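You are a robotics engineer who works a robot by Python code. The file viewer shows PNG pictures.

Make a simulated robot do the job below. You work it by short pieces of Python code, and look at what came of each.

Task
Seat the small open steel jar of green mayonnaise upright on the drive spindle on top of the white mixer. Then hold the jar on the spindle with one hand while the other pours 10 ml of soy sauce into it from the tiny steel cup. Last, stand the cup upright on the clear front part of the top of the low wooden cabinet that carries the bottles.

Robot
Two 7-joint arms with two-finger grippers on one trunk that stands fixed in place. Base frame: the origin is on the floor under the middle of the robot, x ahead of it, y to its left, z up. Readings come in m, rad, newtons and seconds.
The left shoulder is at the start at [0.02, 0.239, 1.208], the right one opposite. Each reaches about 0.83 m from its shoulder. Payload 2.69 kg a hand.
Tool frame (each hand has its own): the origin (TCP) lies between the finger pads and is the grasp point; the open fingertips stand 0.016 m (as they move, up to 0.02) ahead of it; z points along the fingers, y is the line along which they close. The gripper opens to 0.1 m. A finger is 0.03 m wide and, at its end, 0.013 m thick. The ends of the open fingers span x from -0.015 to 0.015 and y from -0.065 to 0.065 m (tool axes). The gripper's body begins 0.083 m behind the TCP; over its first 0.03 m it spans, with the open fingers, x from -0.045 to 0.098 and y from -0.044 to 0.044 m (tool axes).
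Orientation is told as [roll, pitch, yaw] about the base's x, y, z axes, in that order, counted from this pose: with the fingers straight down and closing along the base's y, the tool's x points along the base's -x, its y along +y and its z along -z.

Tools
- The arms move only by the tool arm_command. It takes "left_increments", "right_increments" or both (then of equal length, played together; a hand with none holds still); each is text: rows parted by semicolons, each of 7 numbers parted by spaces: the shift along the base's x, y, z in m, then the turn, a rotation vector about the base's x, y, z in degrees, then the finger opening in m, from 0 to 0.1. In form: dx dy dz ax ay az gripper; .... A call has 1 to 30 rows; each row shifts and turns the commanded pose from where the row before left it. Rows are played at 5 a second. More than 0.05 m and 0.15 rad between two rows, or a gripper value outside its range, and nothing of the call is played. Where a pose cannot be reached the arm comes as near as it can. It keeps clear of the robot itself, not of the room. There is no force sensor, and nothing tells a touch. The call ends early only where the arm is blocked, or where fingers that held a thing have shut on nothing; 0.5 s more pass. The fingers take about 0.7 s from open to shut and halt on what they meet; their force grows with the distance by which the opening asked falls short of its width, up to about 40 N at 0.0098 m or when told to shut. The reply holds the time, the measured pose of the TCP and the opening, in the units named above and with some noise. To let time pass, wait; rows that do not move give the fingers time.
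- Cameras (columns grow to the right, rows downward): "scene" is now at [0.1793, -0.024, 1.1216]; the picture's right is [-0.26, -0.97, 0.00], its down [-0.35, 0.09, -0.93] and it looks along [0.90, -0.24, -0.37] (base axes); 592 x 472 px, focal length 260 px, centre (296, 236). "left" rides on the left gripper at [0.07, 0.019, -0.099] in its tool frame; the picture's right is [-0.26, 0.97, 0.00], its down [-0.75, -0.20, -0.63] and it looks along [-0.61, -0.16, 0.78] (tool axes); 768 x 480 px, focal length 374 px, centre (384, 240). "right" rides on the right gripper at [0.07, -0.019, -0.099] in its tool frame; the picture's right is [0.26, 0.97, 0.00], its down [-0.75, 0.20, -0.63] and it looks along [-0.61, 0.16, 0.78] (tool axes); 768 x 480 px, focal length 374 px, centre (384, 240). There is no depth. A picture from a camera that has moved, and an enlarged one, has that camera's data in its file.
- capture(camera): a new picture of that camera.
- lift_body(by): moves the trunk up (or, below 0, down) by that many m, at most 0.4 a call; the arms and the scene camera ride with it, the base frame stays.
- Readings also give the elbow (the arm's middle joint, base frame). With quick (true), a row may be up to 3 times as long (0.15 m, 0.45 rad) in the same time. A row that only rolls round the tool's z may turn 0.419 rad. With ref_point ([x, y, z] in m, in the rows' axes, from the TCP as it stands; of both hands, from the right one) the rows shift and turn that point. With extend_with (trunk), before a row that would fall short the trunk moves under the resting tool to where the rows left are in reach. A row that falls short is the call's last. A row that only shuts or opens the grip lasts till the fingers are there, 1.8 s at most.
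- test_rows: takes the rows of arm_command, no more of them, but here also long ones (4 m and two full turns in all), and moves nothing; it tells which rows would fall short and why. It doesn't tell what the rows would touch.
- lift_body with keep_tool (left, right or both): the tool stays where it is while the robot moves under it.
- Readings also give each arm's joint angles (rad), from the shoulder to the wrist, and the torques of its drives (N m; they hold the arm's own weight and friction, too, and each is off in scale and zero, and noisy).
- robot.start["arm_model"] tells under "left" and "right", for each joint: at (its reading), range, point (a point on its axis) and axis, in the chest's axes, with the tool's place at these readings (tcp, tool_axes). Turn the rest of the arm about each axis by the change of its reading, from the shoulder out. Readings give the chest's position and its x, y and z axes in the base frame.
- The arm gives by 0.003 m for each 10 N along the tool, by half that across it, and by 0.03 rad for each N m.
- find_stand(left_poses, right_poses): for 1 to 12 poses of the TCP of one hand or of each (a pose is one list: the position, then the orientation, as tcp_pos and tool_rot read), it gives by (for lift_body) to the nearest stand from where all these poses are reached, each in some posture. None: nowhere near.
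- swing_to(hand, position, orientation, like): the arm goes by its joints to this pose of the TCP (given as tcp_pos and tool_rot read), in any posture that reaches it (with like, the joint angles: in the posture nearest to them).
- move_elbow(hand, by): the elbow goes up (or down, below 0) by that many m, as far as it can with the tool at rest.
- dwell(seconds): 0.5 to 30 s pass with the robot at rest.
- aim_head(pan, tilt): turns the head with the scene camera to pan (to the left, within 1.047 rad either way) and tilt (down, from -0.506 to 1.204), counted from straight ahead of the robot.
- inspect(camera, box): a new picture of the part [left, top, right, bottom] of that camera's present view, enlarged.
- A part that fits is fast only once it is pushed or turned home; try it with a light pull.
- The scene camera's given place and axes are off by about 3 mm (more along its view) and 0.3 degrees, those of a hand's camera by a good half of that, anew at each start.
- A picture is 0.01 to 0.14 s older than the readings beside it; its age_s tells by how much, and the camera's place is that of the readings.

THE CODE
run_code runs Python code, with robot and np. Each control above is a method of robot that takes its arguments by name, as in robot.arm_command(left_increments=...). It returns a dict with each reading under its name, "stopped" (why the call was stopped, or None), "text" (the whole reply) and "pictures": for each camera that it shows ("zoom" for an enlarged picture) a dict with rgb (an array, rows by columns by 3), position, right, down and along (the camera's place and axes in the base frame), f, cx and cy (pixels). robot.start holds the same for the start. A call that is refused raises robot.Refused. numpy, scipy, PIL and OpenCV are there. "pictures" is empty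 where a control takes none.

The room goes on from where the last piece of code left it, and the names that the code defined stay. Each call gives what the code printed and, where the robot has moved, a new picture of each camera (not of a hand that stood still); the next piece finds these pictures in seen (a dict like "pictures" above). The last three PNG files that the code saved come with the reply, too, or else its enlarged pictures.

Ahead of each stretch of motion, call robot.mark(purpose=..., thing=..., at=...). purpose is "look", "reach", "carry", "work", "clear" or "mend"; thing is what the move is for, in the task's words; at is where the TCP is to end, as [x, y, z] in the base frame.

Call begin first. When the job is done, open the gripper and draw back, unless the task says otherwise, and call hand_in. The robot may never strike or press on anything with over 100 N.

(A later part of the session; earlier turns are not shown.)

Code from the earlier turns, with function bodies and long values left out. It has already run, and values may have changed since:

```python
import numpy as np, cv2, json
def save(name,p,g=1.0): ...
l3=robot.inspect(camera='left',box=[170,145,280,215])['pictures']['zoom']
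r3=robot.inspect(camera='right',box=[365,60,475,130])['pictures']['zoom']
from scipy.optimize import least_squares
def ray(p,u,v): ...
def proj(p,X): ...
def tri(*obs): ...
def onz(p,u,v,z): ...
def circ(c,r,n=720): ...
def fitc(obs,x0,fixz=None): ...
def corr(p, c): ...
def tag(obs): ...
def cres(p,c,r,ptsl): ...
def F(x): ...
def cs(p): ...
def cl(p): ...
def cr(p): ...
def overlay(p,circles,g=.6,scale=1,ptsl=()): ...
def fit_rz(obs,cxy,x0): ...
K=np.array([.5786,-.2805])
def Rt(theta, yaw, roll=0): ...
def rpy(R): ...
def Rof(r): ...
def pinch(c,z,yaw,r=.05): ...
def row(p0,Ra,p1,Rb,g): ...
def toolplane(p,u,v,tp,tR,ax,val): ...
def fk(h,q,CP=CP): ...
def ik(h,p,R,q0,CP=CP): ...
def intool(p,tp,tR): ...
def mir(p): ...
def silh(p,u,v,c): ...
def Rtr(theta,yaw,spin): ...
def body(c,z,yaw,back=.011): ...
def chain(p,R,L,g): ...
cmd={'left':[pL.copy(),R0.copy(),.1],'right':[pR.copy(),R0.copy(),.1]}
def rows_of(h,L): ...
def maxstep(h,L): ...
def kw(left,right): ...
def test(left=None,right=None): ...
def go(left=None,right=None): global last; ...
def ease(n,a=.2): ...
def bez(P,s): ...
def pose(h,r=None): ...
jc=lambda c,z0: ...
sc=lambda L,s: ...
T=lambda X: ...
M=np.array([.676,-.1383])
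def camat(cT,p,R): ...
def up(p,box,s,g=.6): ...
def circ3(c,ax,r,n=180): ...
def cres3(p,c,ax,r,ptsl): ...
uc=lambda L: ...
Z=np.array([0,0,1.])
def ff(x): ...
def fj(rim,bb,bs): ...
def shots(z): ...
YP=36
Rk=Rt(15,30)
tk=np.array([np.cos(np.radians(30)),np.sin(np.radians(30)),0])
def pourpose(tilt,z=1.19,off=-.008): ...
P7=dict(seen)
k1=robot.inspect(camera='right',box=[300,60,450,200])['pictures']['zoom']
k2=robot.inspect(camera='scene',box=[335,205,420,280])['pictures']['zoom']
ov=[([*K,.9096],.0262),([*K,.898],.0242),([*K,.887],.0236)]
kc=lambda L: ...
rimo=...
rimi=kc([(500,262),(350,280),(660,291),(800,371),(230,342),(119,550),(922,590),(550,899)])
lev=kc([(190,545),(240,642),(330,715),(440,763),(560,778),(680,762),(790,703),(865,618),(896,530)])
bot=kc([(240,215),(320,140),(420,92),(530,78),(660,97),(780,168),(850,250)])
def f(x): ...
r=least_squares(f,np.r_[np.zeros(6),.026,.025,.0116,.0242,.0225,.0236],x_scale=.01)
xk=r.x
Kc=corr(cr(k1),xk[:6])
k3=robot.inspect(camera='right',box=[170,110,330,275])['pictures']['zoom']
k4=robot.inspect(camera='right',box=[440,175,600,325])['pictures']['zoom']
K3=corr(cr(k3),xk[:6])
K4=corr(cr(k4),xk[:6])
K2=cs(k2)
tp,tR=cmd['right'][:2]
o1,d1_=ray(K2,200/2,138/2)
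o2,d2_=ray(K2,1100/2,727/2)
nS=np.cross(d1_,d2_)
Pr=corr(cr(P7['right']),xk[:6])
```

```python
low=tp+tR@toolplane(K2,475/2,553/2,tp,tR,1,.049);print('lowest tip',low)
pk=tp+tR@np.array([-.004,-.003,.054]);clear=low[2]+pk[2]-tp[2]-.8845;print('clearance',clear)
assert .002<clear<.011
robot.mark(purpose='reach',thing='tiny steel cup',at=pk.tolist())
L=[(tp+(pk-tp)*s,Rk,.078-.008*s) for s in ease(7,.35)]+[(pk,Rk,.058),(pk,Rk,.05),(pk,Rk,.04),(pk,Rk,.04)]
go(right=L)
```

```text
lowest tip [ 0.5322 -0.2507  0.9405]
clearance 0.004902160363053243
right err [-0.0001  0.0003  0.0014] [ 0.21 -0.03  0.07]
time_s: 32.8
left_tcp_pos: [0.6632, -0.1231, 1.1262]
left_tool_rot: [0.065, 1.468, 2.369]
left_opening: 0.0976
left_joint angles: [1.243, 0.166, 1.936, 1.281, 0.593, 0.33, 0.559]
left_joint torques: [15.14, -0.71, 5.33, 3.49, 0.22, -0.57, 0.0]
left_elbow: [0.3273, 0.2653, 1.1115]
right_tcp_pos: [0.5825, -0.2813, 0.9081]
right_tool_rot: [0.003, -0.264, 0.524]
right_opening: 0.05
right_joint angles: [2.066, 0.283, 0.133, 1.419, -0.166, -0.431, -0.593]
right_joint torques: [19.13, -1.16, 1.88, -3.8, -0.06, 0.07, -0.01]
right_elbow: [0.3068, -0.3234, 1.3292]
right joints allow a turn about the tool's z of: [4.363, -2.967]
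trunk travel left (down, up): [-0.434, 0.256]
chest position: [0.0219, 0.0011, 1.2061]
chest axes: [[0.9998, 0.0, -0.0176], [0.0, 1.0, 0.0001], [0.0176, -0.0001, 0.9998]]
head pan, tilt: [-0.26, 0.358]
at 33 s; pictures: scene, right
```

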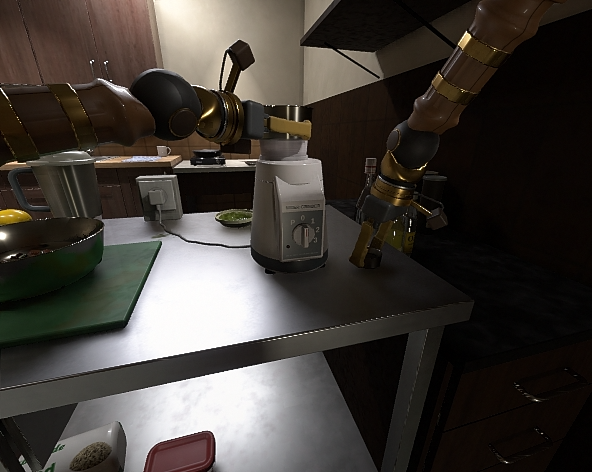

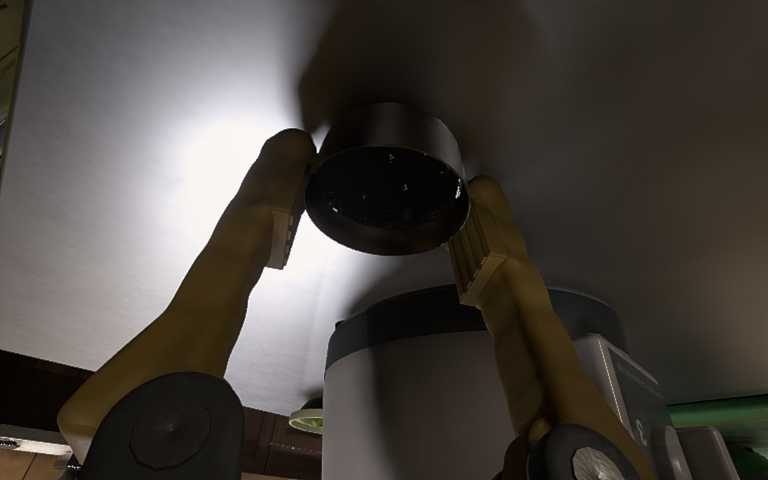

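```python
P8=dict(seen);st8=last
CB=[290,90,490,270]
g1=robot.inspect(camera='right',box=CB)['pictures']['zoom']
g2=robot.inspect(camera='scene',box=[335,215,420,290])['pictures']['zoom']
save('a.png',overlay(g1,[],.42,2)[:,250:1290]);save('b.png',overlay(cs(g2),ov,.45,2))
```

```text
at 33 s; pictures: a.png, b.png
```

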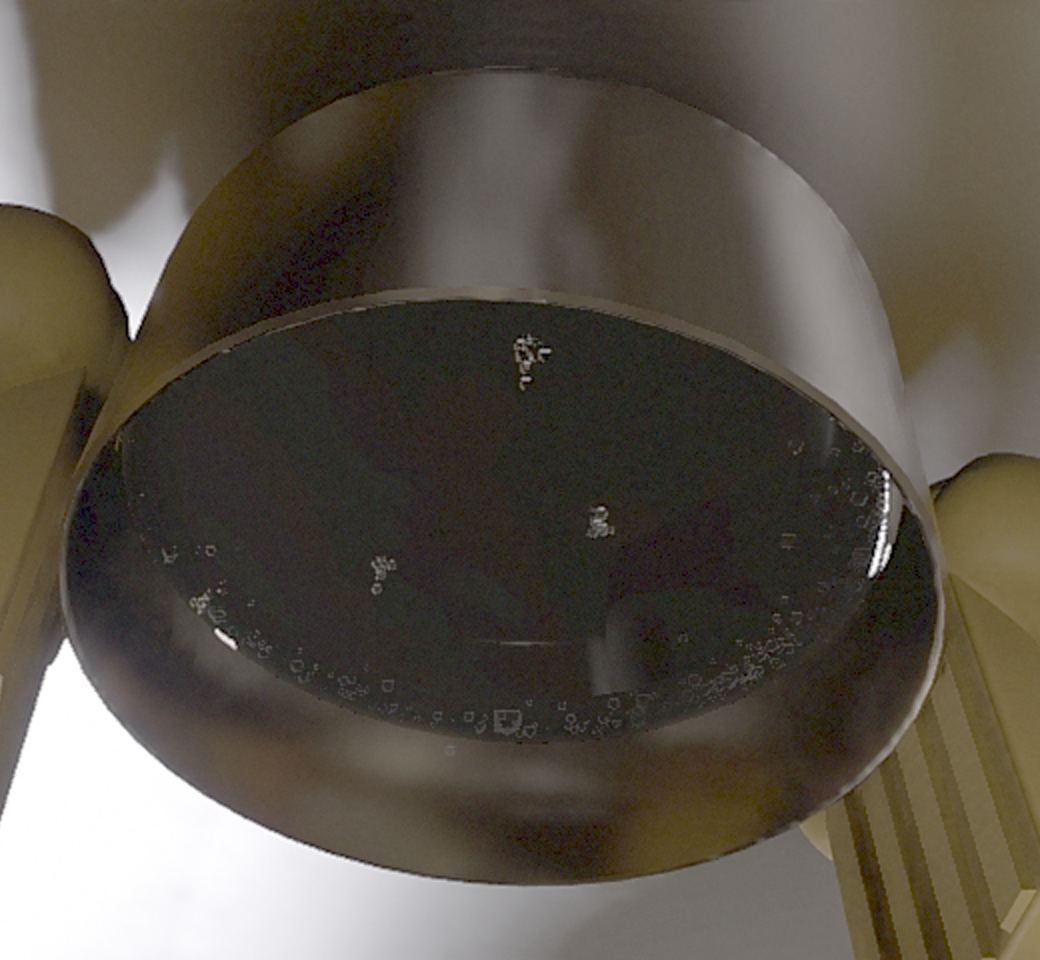

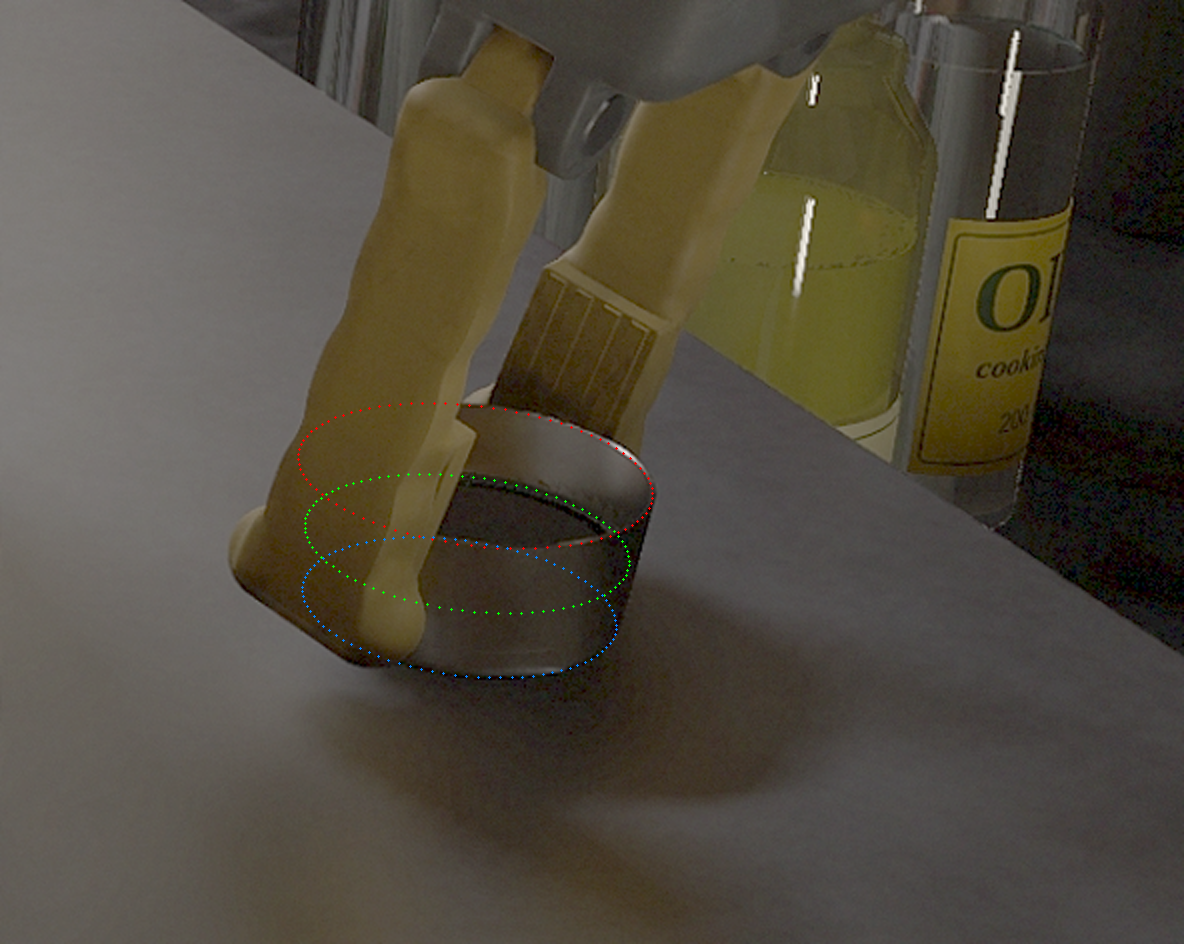

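```python
rimo=kc([(60,580),(90,683),(170,775),(330,856),(530,885),(700,861),(840,796),(915,715),(946,600),(900,462),(800,378),(660,314),(480,287),(330,302),(200,349),(110,422)])
rimi=kc([(480,300),(330,315),(660,331),(800,394),(200,362),(70,580),(937,600)])
lev=kc([(135,510),(190,612),(280,681),(400,727),(540,744),(680,724),(790,670),(865,598),(895,510)])
bot=kc([(190,215),(280,130),(380,86),(510,70),(640,88),(760,146),(850,235)])
def f(x):
    p=corr(cr(g1),x[:6]);c=np.r_[K,.9096]
    return np.r_[cres(p,c,.026,rimo),cres(p,c,x[6],rimi),cres(p,c-[0,0,x[7]],x[8],lev),cres(p,c-[0,0,x[9]],x[10],bot),x[:6]/np.r_[[.004]*3,[.003]*3]*.2]
r=least_squares(f,np.r_[np.zeros(6),.025,.011,.0238,.022,.0236],x_scale=.01);xg=r.x;print(xg.round(5),r.fun.round(2))
G=corr(cr(g1),xg[:6])
# cup cavity as voxels (cup frame: origin rim centre, z up)
h=.00025;gx=np.arange(-.0255,.0256,h);gz=-(np.arange(0,.0237,h)+h/2)
X,Y,Zz=np.meshgrid(gx,gx,gz,indexing='ij');rin=lambda d:.0251-.115*d
mk=np.hypot(X,Y)<rin(-Zz);VOX=np.c_[X[mk],Y[mk],Zz[mk]].astype(np.float32);dV=h**3*1e6
vol=lambda n,c:float((VOX@np.float32(n)<c).sum()*dV)
print('V0',vol(Z,-.0117),vol(Z,-.0107))
for t in range(20,58,3):
    n_=np.array([np.sin(np.radians(t)),0,np.cos(np.radians(t))]);c=n_@[-.0251,0,0]
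    print(t,[round(vol(n_,c+hd),1) for hd in(0,.001,.002,.003)])
cup_t=Rk.T@(np.r_[K,.9096]-pk);cupax_t=Rk.T@Z;lip_t=Rk.T@(np.r_[K,.9096]-.026*tk-pk);print(cup_t,lip_t)
pa,Ra=pourpose(13,1.197,-.008)
n=26;L3=[]
for s in ease(n,.35):
    p=bez([pk,pk+[0,0,.16],pk+[-.02,-.02,.33],pa+[-.05,-.06,.02],pa],s)
    u=np.clip((s-.72)/.28,0,1)
    L3.append((p,Rt(15+13*u,30+(YP-30)*s),.04))
def boxpts(x,y,z,n=5):return np.array([[a,b,c] for a in np.linspace(*x,n) for b in np.linspace(*y,n) for c in np.linspace(*z,n)])
def handpts(half):
    P=[boxpts((-.045,.098),(-.044,.044),(-.125,-.083),7)]
    for sg in(1,-1):
        for t in np.linspace(0,1,10):
            y=(half+.015)*(1-t)+.06*t;z=.02*(1-t)-.08*t
            P.append(np.array([[x,sg*yy,z] for x in(-.015,0,.015) for yy in(y,y-.014)]))
    return np.vstack(P)
from scipy.spatial import cKDTree
lp,lR=pose('left');OB=np.vstack([lp+handpts(.05)@lR.T]);tl=cKDTree(OB)
OM=np.vstack([circ([*M,z],.054,60) for z in np.linspace(1.08,1.163,8)]+[circ([.66,-.148,z],.088-(z-.9)*.1,60) for z in np.linspace(.9,1.078,12)]+[boxpts((.535,.58),(-.19,-.1),(.93,1.03))]);tm=cKDTree(OM)
HR=np.vstack([handpts(.025),circ3(cup_t,cupax_t,.026,24),circ3(cup_t-.025*cupax_t,cupax_t,.024,24)])
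def clr(p,R):
    W=p+HR@R.T;return tl.query(W)[0].min().round(3),tm.query(W)[0].min().round(3)
for p,R,g in L3:print(p,clr(p,R))
for t in(25,35,45,52):print(t,clr(*pourpose(t,1.186,-.006)))
test(right=L3+[(*pourpose(50,1.186,-.006),.04)])
```

```text
[ 0.0002 -0.0004 -0.0012  0.002   0.0036 -0.0003  0.0252  0.0105  0.0238  0.0211  0.0238] [-0.29 -0.02  0.2   0.14  0.01 -0.06 -0.   -0.1  -0.16  0.22 -0.06 -0.02 -0.03  0.01  0.13  0.07 -0.06  0.02 -0.23 -0.06  0.27 -0.11  0.14 -0.11  0.13  0.03
 -0.1  -0.07  0.02 -0.03  0.16 -0.06 -0.   -0.02  0.01 -0.03  0.06 -0.04  0.02  0.01 -0.02 -0.06  0.14  0.24 -0.02]
V0 20.049625 21.830437500000002
20 [25.1, 27.0, 28.9, 30.7]
23 [22.4, 24.4, 26.3, 28.1]
26 [19.8, 21.7, 23.7, 25.5]
29 [17.1, 19.0, 20.9, 22.9]
32 [14.7, 16.4, 18.3, 20.2]
35 [12.6, 14.2, 15.9, 17.7]
38 [10.8, 12.3, 13.9, 15.5]
41 [9.2, 10.6, 12.0, 13.6]
44 [7.8, 9.1, 10.5, 11.9]
47 [6.7, 7.8, 9.1, 10.4]
50 [5.6, 6.7, 7.9, 9.1]
53 [4.7, 5.7, 6.8, 7.9]
56 [3.9, 4.8, 5.8, 6.9]
[ 0.002   0.003  -0.0036] [ 0.0272  0.003  -0.0103]
[ 0.5826 -0.2816  0.9088] (np.float64(0.106), np.float64(0.033))
[ 0.5826 -0.2817  0.915 ] (np.float64(0.102), np.float64(0.032))
[ 0.5825 -0.2817  0.9254] (np.float64(0.096), np.float64(0.034))
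[ 0.5824 -0.2819  0.94  ] (np.float64(0.09), np.float64(0.035))
[ 0.5821 -0.2821  0.9587] (np.float64(0.084), np.float64(0.038))
[ 0.5817 -0.2824  0.9812] (np.float64(0.079), np.float64(0.04))
[ 0.5814 -0.2824  1.0072] (np.float64(0.073), np.float64(0.044))
[ 0.5813 -0.282   1.0361] (np.float64(0.073), np.float64(0.046))
[ 0.582  -0.2804  1.0669] (np.float64(0.074), np.float64(0.047))
[ 0.5837 -0.2773  1.0971] (np.float64(0.075), np.float64(0.047))
[ 0.5868 -0.2723  1.1241] (np.float64(0.066), np.float64(0.052))
[ 0.5914 -0.2653  1.1476] (np.float64(0.058), np.float64(0.064))
[ 0.5976 -0.2563  1.1673] (np.float64(0.049), np.float64(0.058))
[ 0.6054 -0.2452  1.1832] (np.float64(0.044), np.float64(0.045))
[ 0.6147 -0.2323  1.1952] (np.float64(0.044), np.float64(0.034))
[ 0.6253 -0.2177  1.2036] (np.float64(0.044), np.float64(0.026))
[ 0.6372 -0.2018  1.2086] (np.float64(0.045), np.float64(0.024))
[ 0.649  -0.1862  1.2104] (np.float64(0.045), np.float64(0.024))
[ 0.6599 -0.172   1.2101] (np.float64(0.045), np.float64(0.023))
[ 0.6694 -0.1598  1.2086] (np.float64(0.044), np.float64(0.022))
[ 0.6774 -0.1497  1.2066] (np.float64(0.046), np.float64(0.019))
[ 0.6838 -0.1417  1.2046] (np.float64(0.044), np.float64(0.018))
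[ 0.6886 -0.1358  1.2029] (np.float64(0.043), np.float64(0.017))
[ 0.692  -0.1317  1.2017] (np.float64(0.041), np.float64(0.016))
[ 0.694  -0.1293  1.2009] (np.float64(0.04), np.float64(0.016))
[ 0.6946 -0.1285  1.2006] (np.float64(0.04), np.float64(0.015))
25 (np.float64(0.035), np.float64(0.009))
35 (np.float64(0.031), np.float64(0.014))
45 (np.float64(0.032), np.float64(0.019))
52 (np.float64(0.032), np.float64(0.023))
right (27, np.float64(0.0308), np.float64(0.646))
every row is in reach
at 33 s; pictures: scene
```

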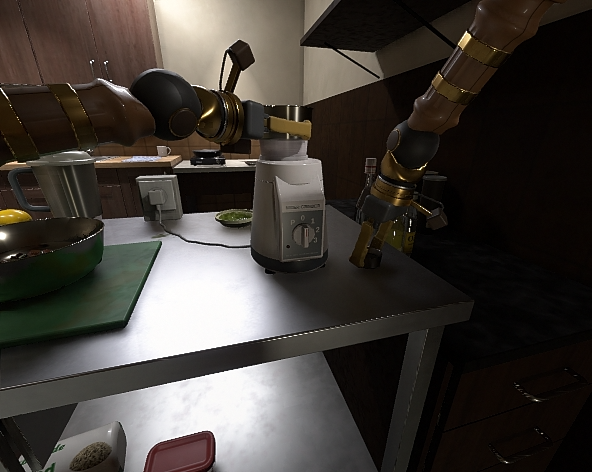

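```python
robot.mark(purpose='carry',thing='tiny steel cup',at=pa.tolist())
go(right=L3)
def pshots():
    a=robot.inspect(camera='right',box=CB)['pictures']['zoom']
    b=robot.inspect(camera='scene',box=[245,60,345,140])['pictures']['zoom']
    c=robot.inspect(camera='left',box=[180,0,560,230])['pictures']['zoom']
    save('a.png',overlay(a,[],.5,2)[:,250:1290]);save('b.png',overlay(cs(b),[([*M,1.162],.0536)],.6,1.6,[cmd['right'][0]+cmd['right'][1]@lip_t]));save('c.png',overlay(c,[],.6,1.3))
    return a,b,c
Q=pshots()
```

```text
right err [-0.0026 -0.0002  0.0034] [-0.08  0.2   0.18]
time_s: 38.7
left_tcp_pos: [0.6632, -0.1231, 1.1262]
left_tool_rot: [0.067, 1.463, 2.37]
left_opening: 0.0976
left_joint angles: [1.239, 0.166, 1.939, 1.283, 0.59, 0.332, 0.559]
left_joint torques: [15.7, -0.34, 5.28, 3.12, 0.26, -0.7, -0.02]
left_elbow: [0.3278, 0.2621, 1.1105]
right_tcp_pos: [0.692, -0.1287, 1.204]
right_tool_rot: [0.001, -0.485, 0.631]
right_opening: 0.05
right_joint angles: [2.204, 0.009, 0.309, 0.686, -0.03, -1.091, -0.504]
right_joint torques: [21.66, 1.06, 1.68, -6.34, 0.1, 0.42, -0.07]
right_elbow: [0.294, -0.2335, 1.3773]
right joints allow a turn about the tool's z of: [3.665, -2.443]
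trunk travel left (down, up): [-0.434, 0.256]
chest position: [0.0219, 0.001, 1.2061]
chest axes: [[0.9998, 0.0, -0.0177], [0.0, 1.0, 0.0001], [0.0177, -0.0001, 0.9998]]
head pan, tilt: [-0.26, 0.358]
at 39 s; pictures: scene, right, a.png, b.png, c.png
```

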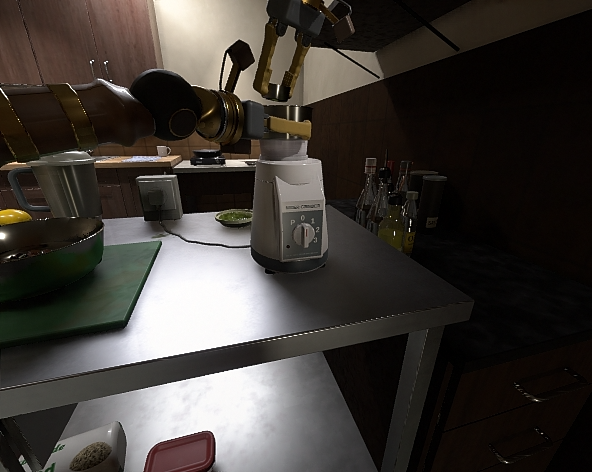

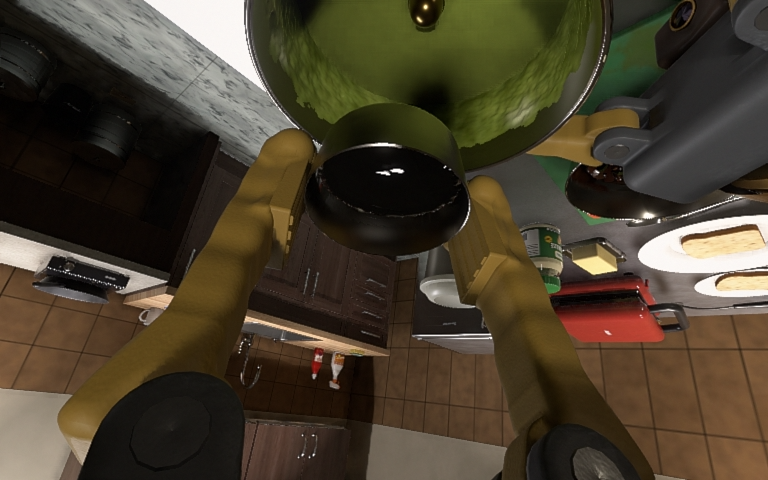

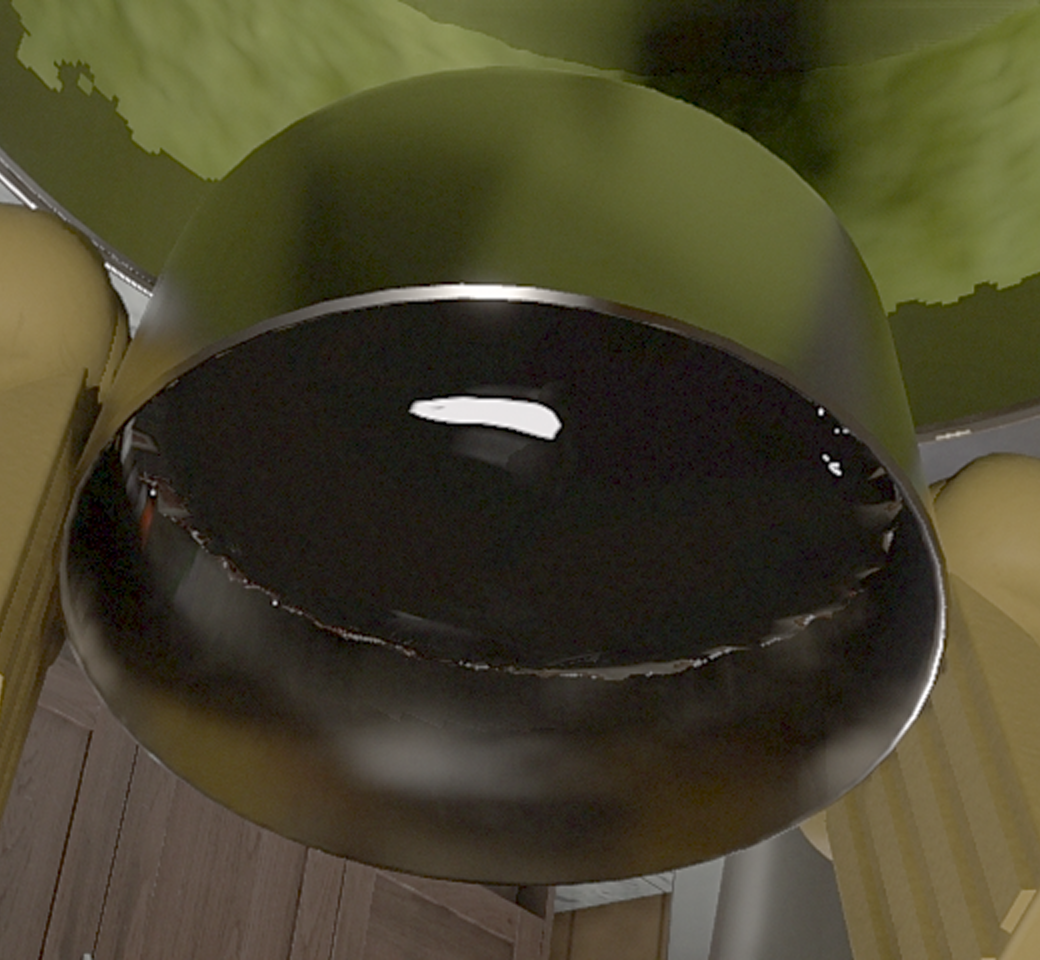

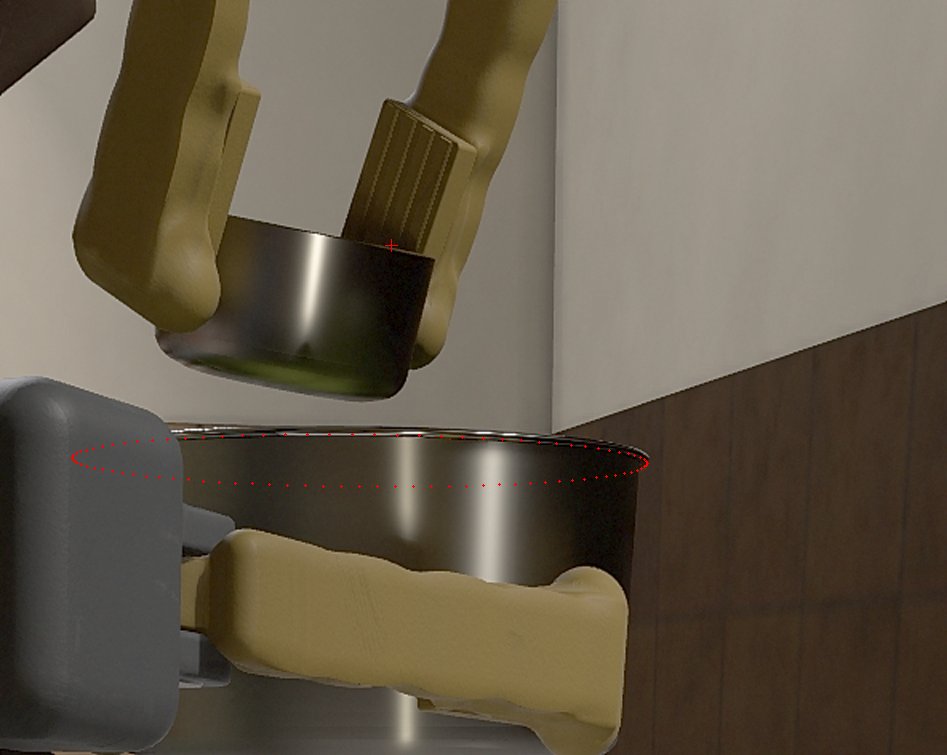

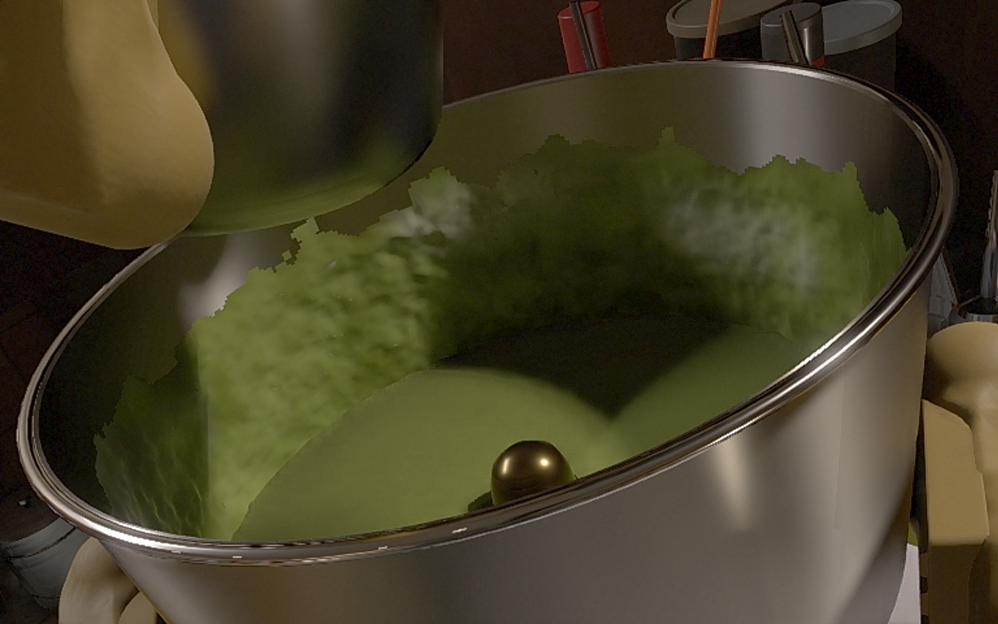

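```python
C0=np.r_[K,.9096]
def hit(u,v,cam=None):
    o,d=ray(cam or G,u,v);t=np.arange(.06,.2,.00003);X=o-C0+t[:,None]*d
    ins=(X[:,2]<0)&(X[:,2]>-.0237)&(np.hypot(X[:,0],X[:,1])<rin(-X[:,2]))
    return X[np.where(ins)[0][-1]]
R8=pose('right',st8)[1]
def gauge(L,r=None):
    n_=R8@pose('right',r)[1].T@Z;tilt=np.degrees(np.arccos(n_[2]))
    H=np.array([hit(*uv) for uv in kc(L)]);hh=H@n_;lip=-.0251*np.hypot(n_[0],n_[1])
    print('tilt',tilt.round(1),'depths',(H[:,2]*1000).round(1),'above lip',((hh-lip)*1000).round(1),'vol',vol(n_,hh.mean()))
gauge([(150,480),(230,570),(340,634),(470,666),(600,676),(720,655),(810,622),(880,570)])
Q=pshots()
```

```text
tilt 12.7 depths [-14.1 -16.  -16.6 -17.  -16.1 -15.  -13.1 -10.5] above lip [-6.4 -6.3 -5.9 -6.1 -5.9 -6.2 -5.9 -5.3] vol 20.123421875000002
at 39 s; pictures: a.png, b.png, c.png
```

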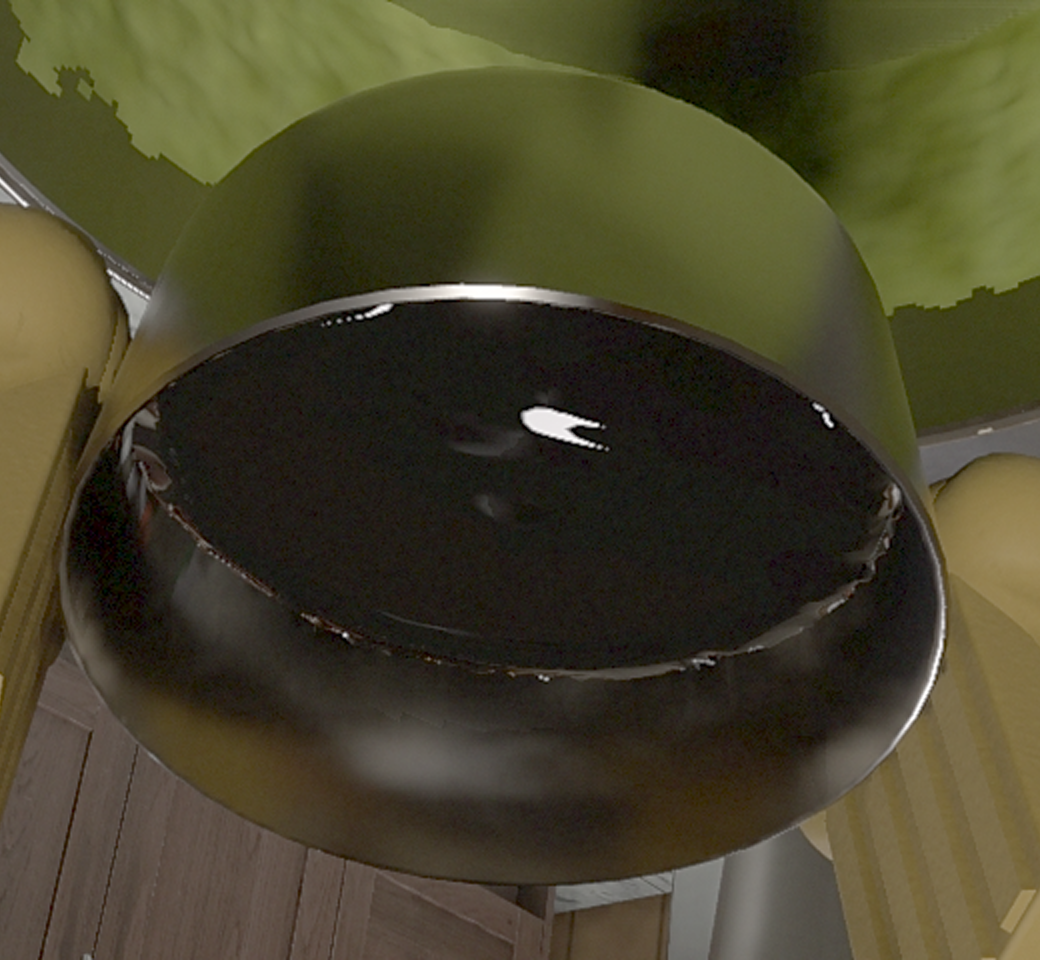

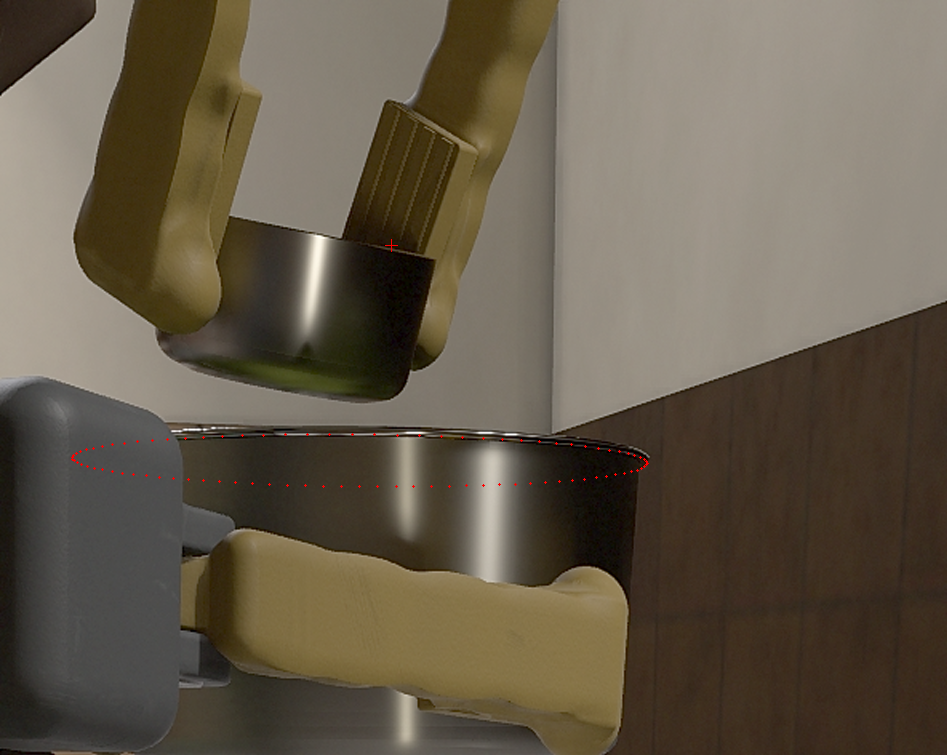

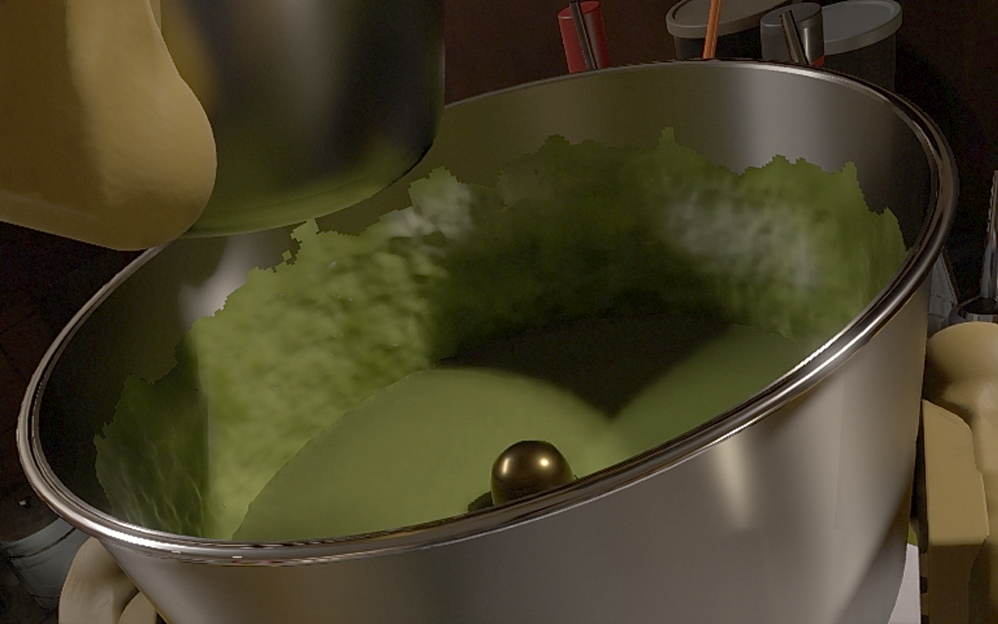

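```python
L=[]
for t in [14.5,17.5,21,24,26.5,28.5,30.3,32,33.5,35,36.2,37,37,37,37,37]:
    s=(t-13)/24;L.append((*pourpose(t,1.197-.011*s,-.008),.04))
robot.mark(purpose='work',thing='pour soy sauce from the tiny steel cup into the jar',at=L[-1][0].tolist())
go(right=L)
Q=pshots()
```

```text
right err [-0.0022 -0.0012  0.0016] [-0.08  0.05  0.22]
time_s: 42.6
left_tcp_pos: [0.6632, -0.1231, 1.1262]
left_tool_rot: [0.07, 1.466, 2.372]
left_opening: 0.0976
left_joint angles: [1.239, 0.166, 1.937, 1.281, 0.59, 0.33, 0.559]
left_joint torques: [14.89, -0.46, 5.64, 3.24, -0.1, -0.57, 0.0]
left_elbow: [0.3278, 0.2621, 1.1105]
right_tcp_pos: [0.6892, -0.132, 1.2027]
right_tool_rot: [-0.001, -0.906, 0.633]
right_opening: 0.05
right_joint angles: [2.363, 0.276, 0.461, 1.285, 0.028, -0.391, -0.709]
right_joint torques: [19.3, -1.14, 4.29, -5.96, 0.11, 0.57, -0.05]
right_elbow: [0.2609, -0.3138, 1.4108]
right joints allow a turn about the tool's z of: [4.363, -2.967]
trunk travel left (down, up): [-0.434, 0.256]
chest position: [0.0219, 0.001, 1.2061]
chest axes: [[0.9998, 0.0, -0.0177], [0.0, 1.0, 0.0001], [0.0177, -0.0001, 0.9998]]
head pan, tilt: [-0.26, 0.358]
at 43 s; pictures: scene, right, a.png, b.png, c.png
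```

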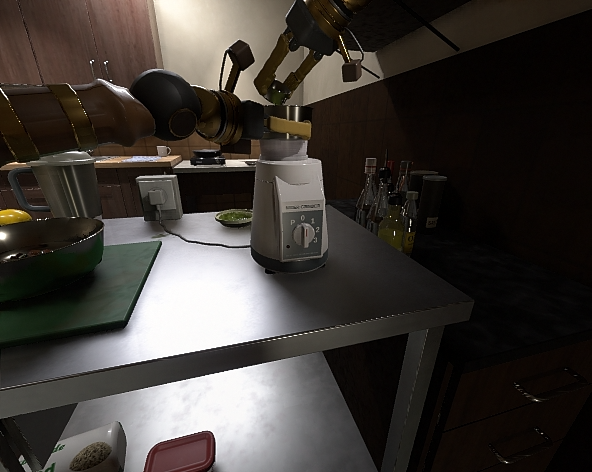

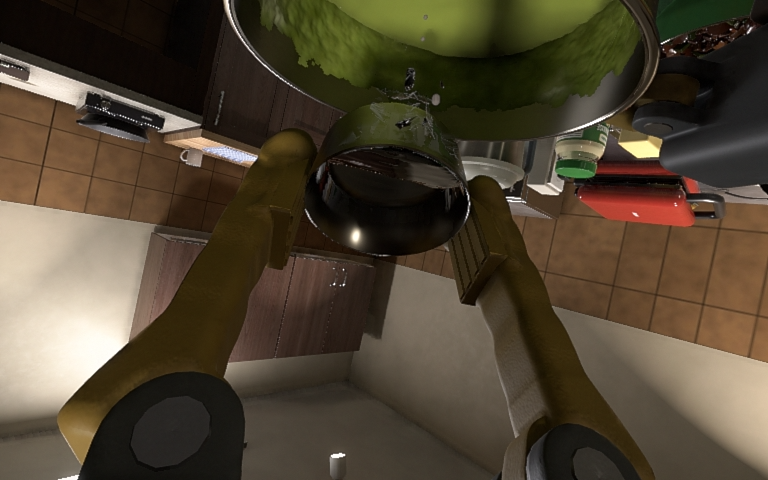

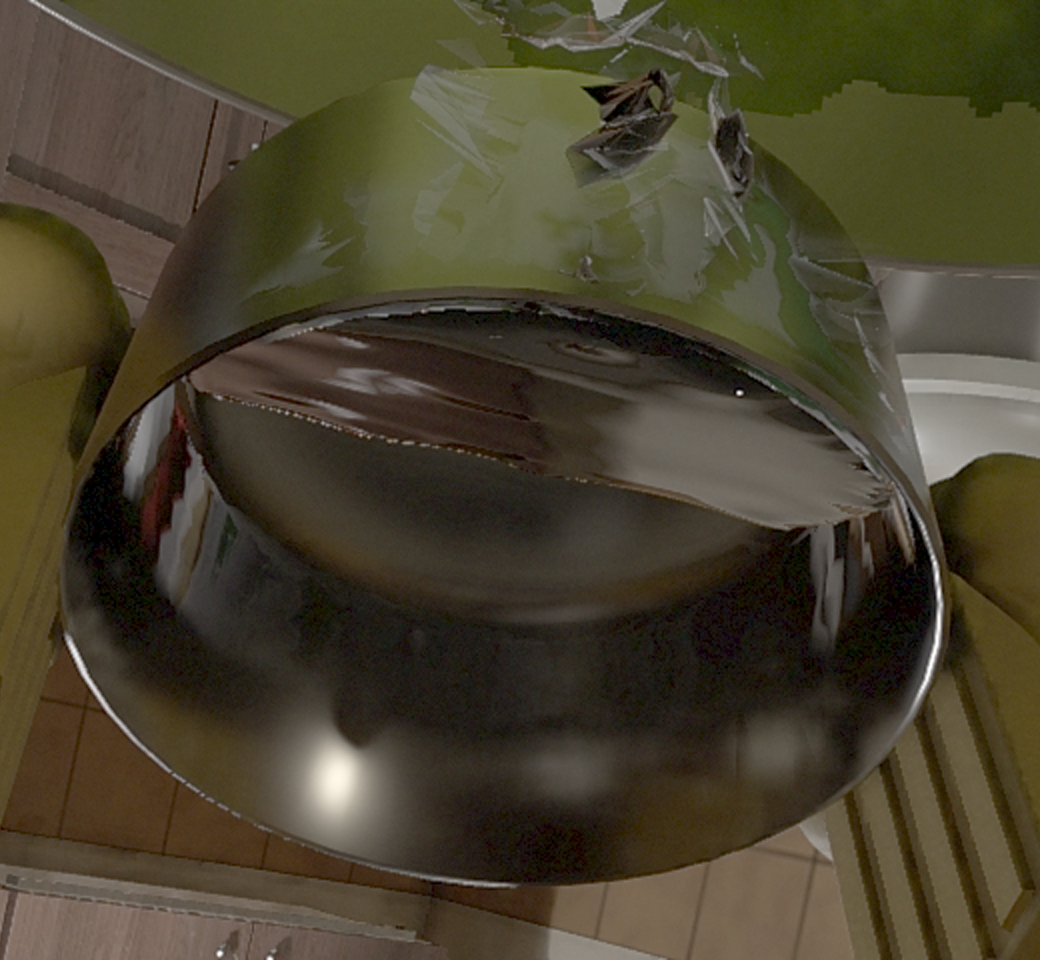

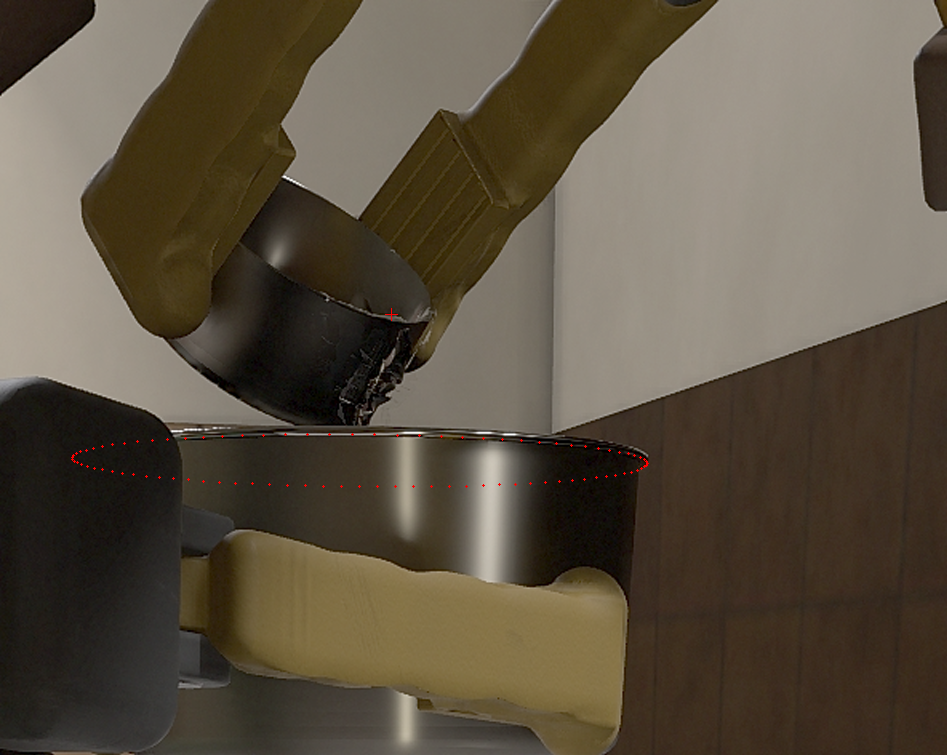

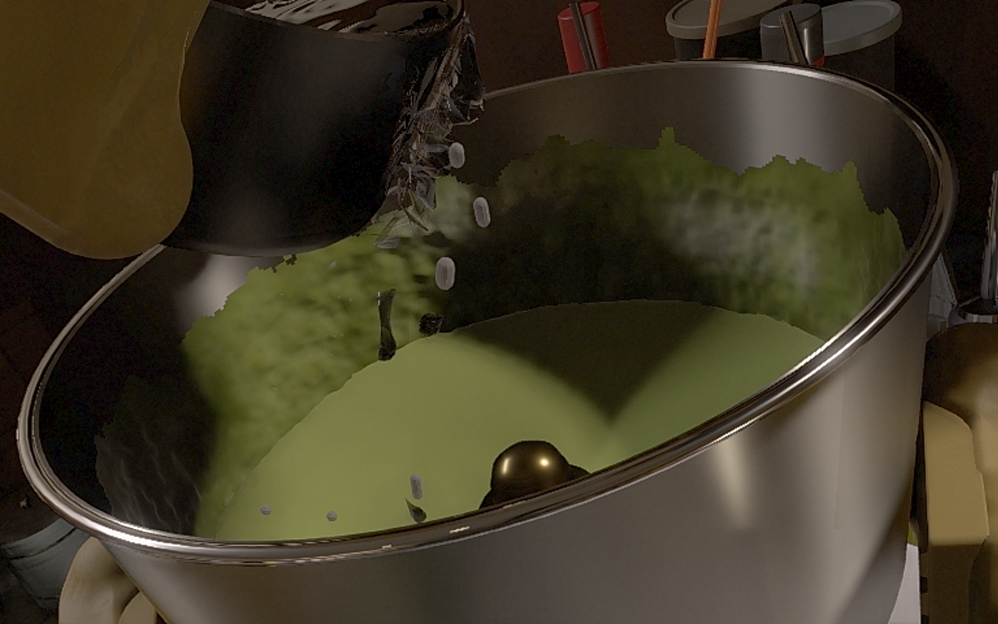

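```python
gauge([(200,393),(300,415),(400,441),(500,461),(600,483),(700,503),(790,528),(870,513)])
print([hit(*uv).round(4) for uv in kc([(560,625),(400,600),(280,545),(700,592),(215,470)])])
Q=pshots()
```

```text
tilt 36.8 depths [-23.7 -23.7 -23.7 -23.7 -23.7 -23.7 -21.8 -15.1] above lip [1.4 1.3 1.4 1.3 1.2 1.  1.6 1.4] vol 13.55834375
[array([ 0.0136,  0.0181, -0.0209]), array([ 0.0209,  0.0086, -0.0214]), array([ 0.0226, -0.0014, -0.0209]), array([ 0.0037,  0.0224, -0.0211]), array([ 0.0208, -0.0089, -0.0215])]
at 46 s; pictures: a.png, b.png, c.png
```

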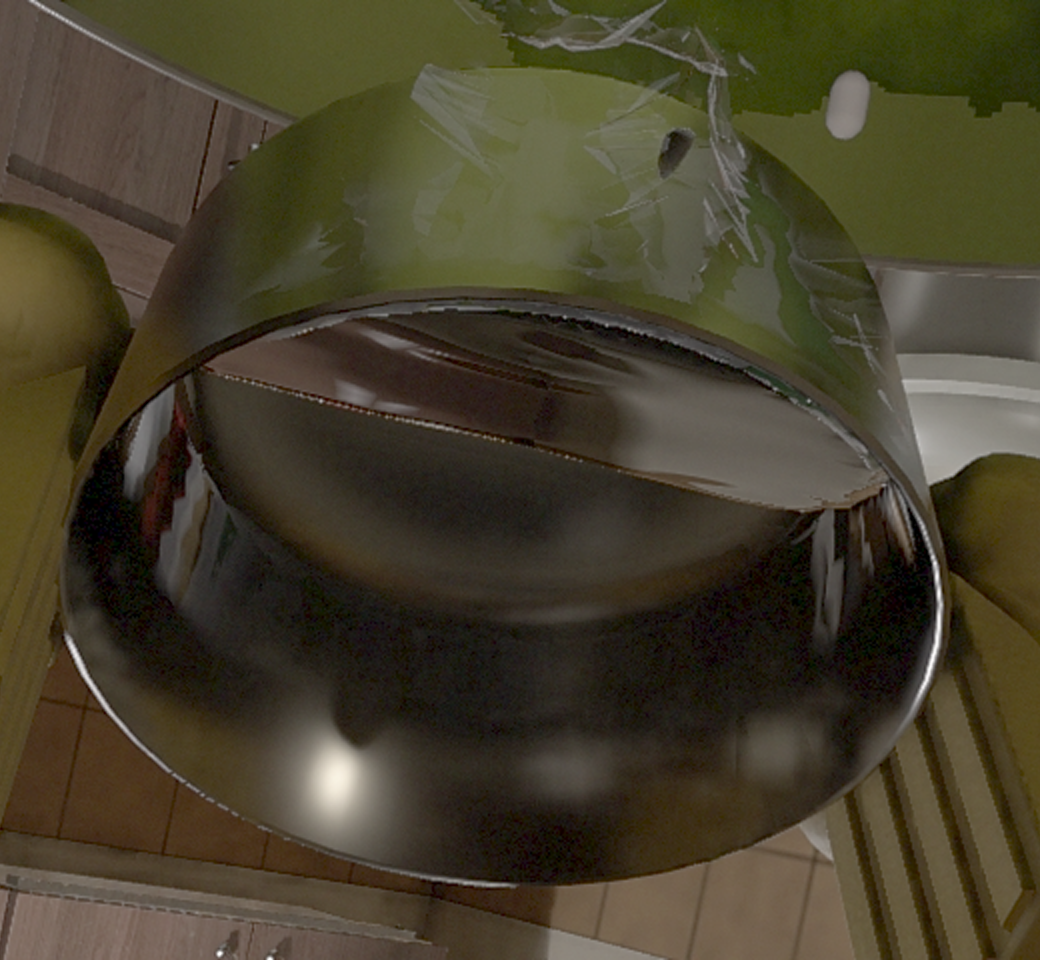

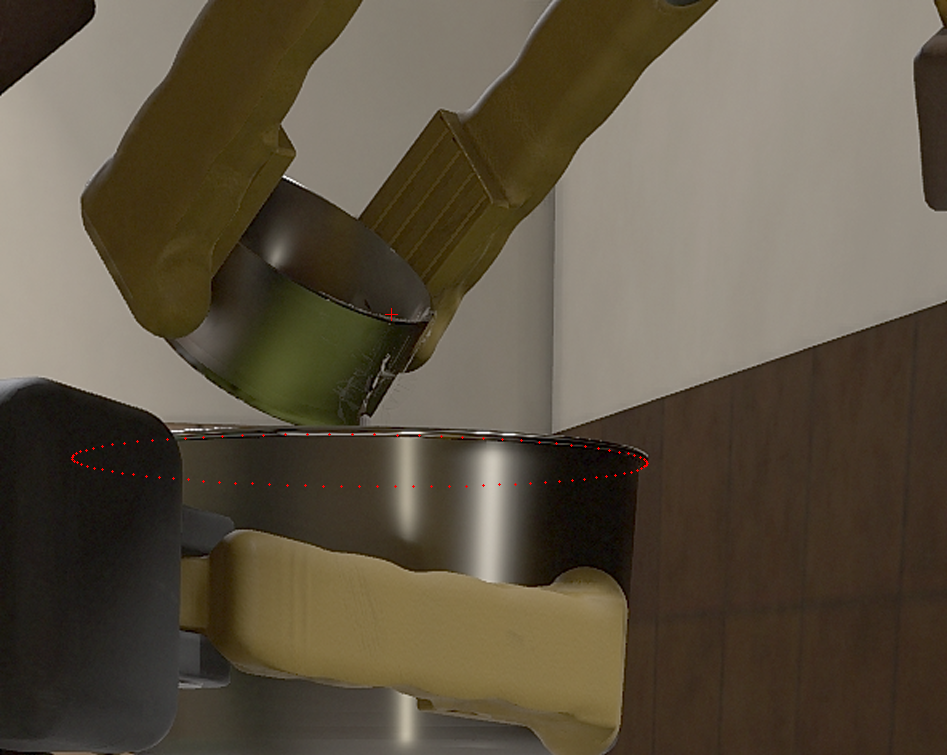

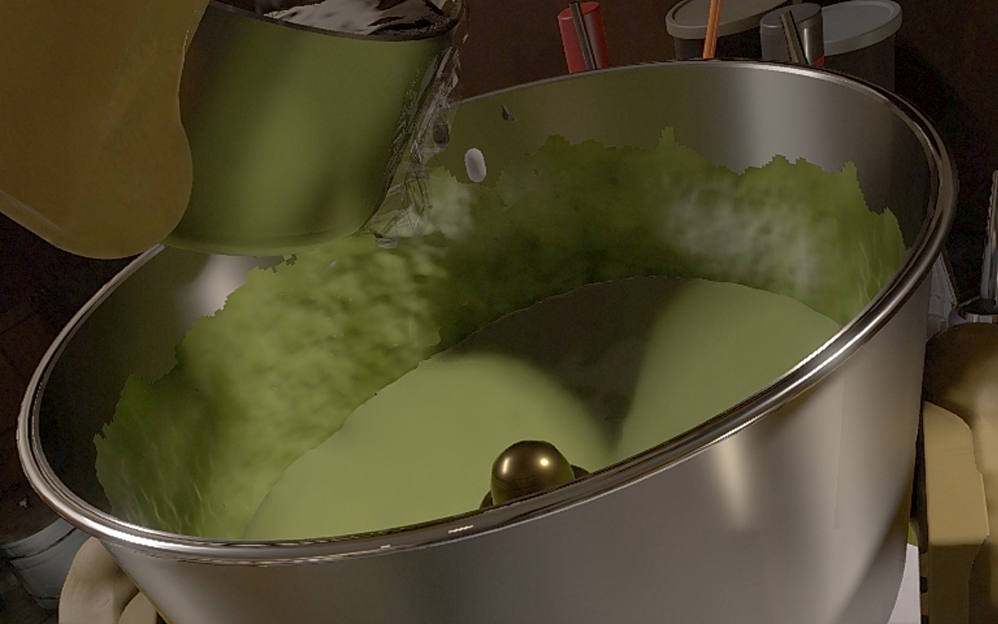

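```python
L=[(*pourpose(t,1.186,-.008),.04) for t in [38.2,39.7,41,42]+[42]*9]
for t in [40.5,37,32,27,22,17.5,14.5,13]:
    s=min(1,(t-13)/24);L.append((*pourpose(t,1.197-.011*s,-.008),.04))
prev=last
robot.mark(purpose='work',thing='pour soy sauce from the tiny steel cup into the jar',at=L[-1][0].tolist())
go(right=L)
gauge([(210,372),(300,393),(400,418),(500,439),(600,463),(700,491),(810,511),(870,496)],prev)
Q=pshots()
```

```text
right err [-0.0002 -0.0009  0.0018] [0.16 0.73 0.33]
time_s: 50.7
left_tcp_pos: [0.6631, -0.123, 1.1262]
left_tool_rot: [0.067, 1.466, 2.369]
left_opening: 0.0976
left_joint angles: [1.239, 0.166, 1.939, 1.283, 0.588, 0.332, 0.559]
left_joint torques: [15.94, -0.37, 5.24, 3.44, 0.38, -0.76, -0.01]
left_elbow: [0.3278, 0.2621, 1.1105]
right_tcp_pos: [0.6944, -0.1294, 1.2024]
right_tool_rot: [0.011, -0.48, 0.629]
right_opening: 0.05
right_joint angles: [2.183, 0.005, 0.307, 0.648, -0.021, -1.119, -0.51]
right_joint torques: [21.18, 0.4, 1.38, -6.45, 0.05, 0.26, 0.0]
right_elbow: [0.3013, -0.2305, 1.3701]
right joints allow a turn about the tool's z of: [3.491, -2.443]
trunk travel left (down, up): [-0.434, 0.256]
chest position: [0.0219, 0.001, 1.2061]
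chest axes: [[0.9998, 0.0, -0.0176], [0.0, 1.0, 0.0002], [0.0176, -0.0002, 0.9998]]
head pan, tilt: [-0.26, 0.358]
tilt 36.8 depths [-23.7 -23.7 -23.7 -23.7 -23.7 -23.7 -21.5 -16.1] above lip [0.1 0.1 0.2 0.1 0.1 0.3 0.5 0.3] vol 11.7915625
at 51 s; pictures: scene, right, a.png, b.png, c.png
```

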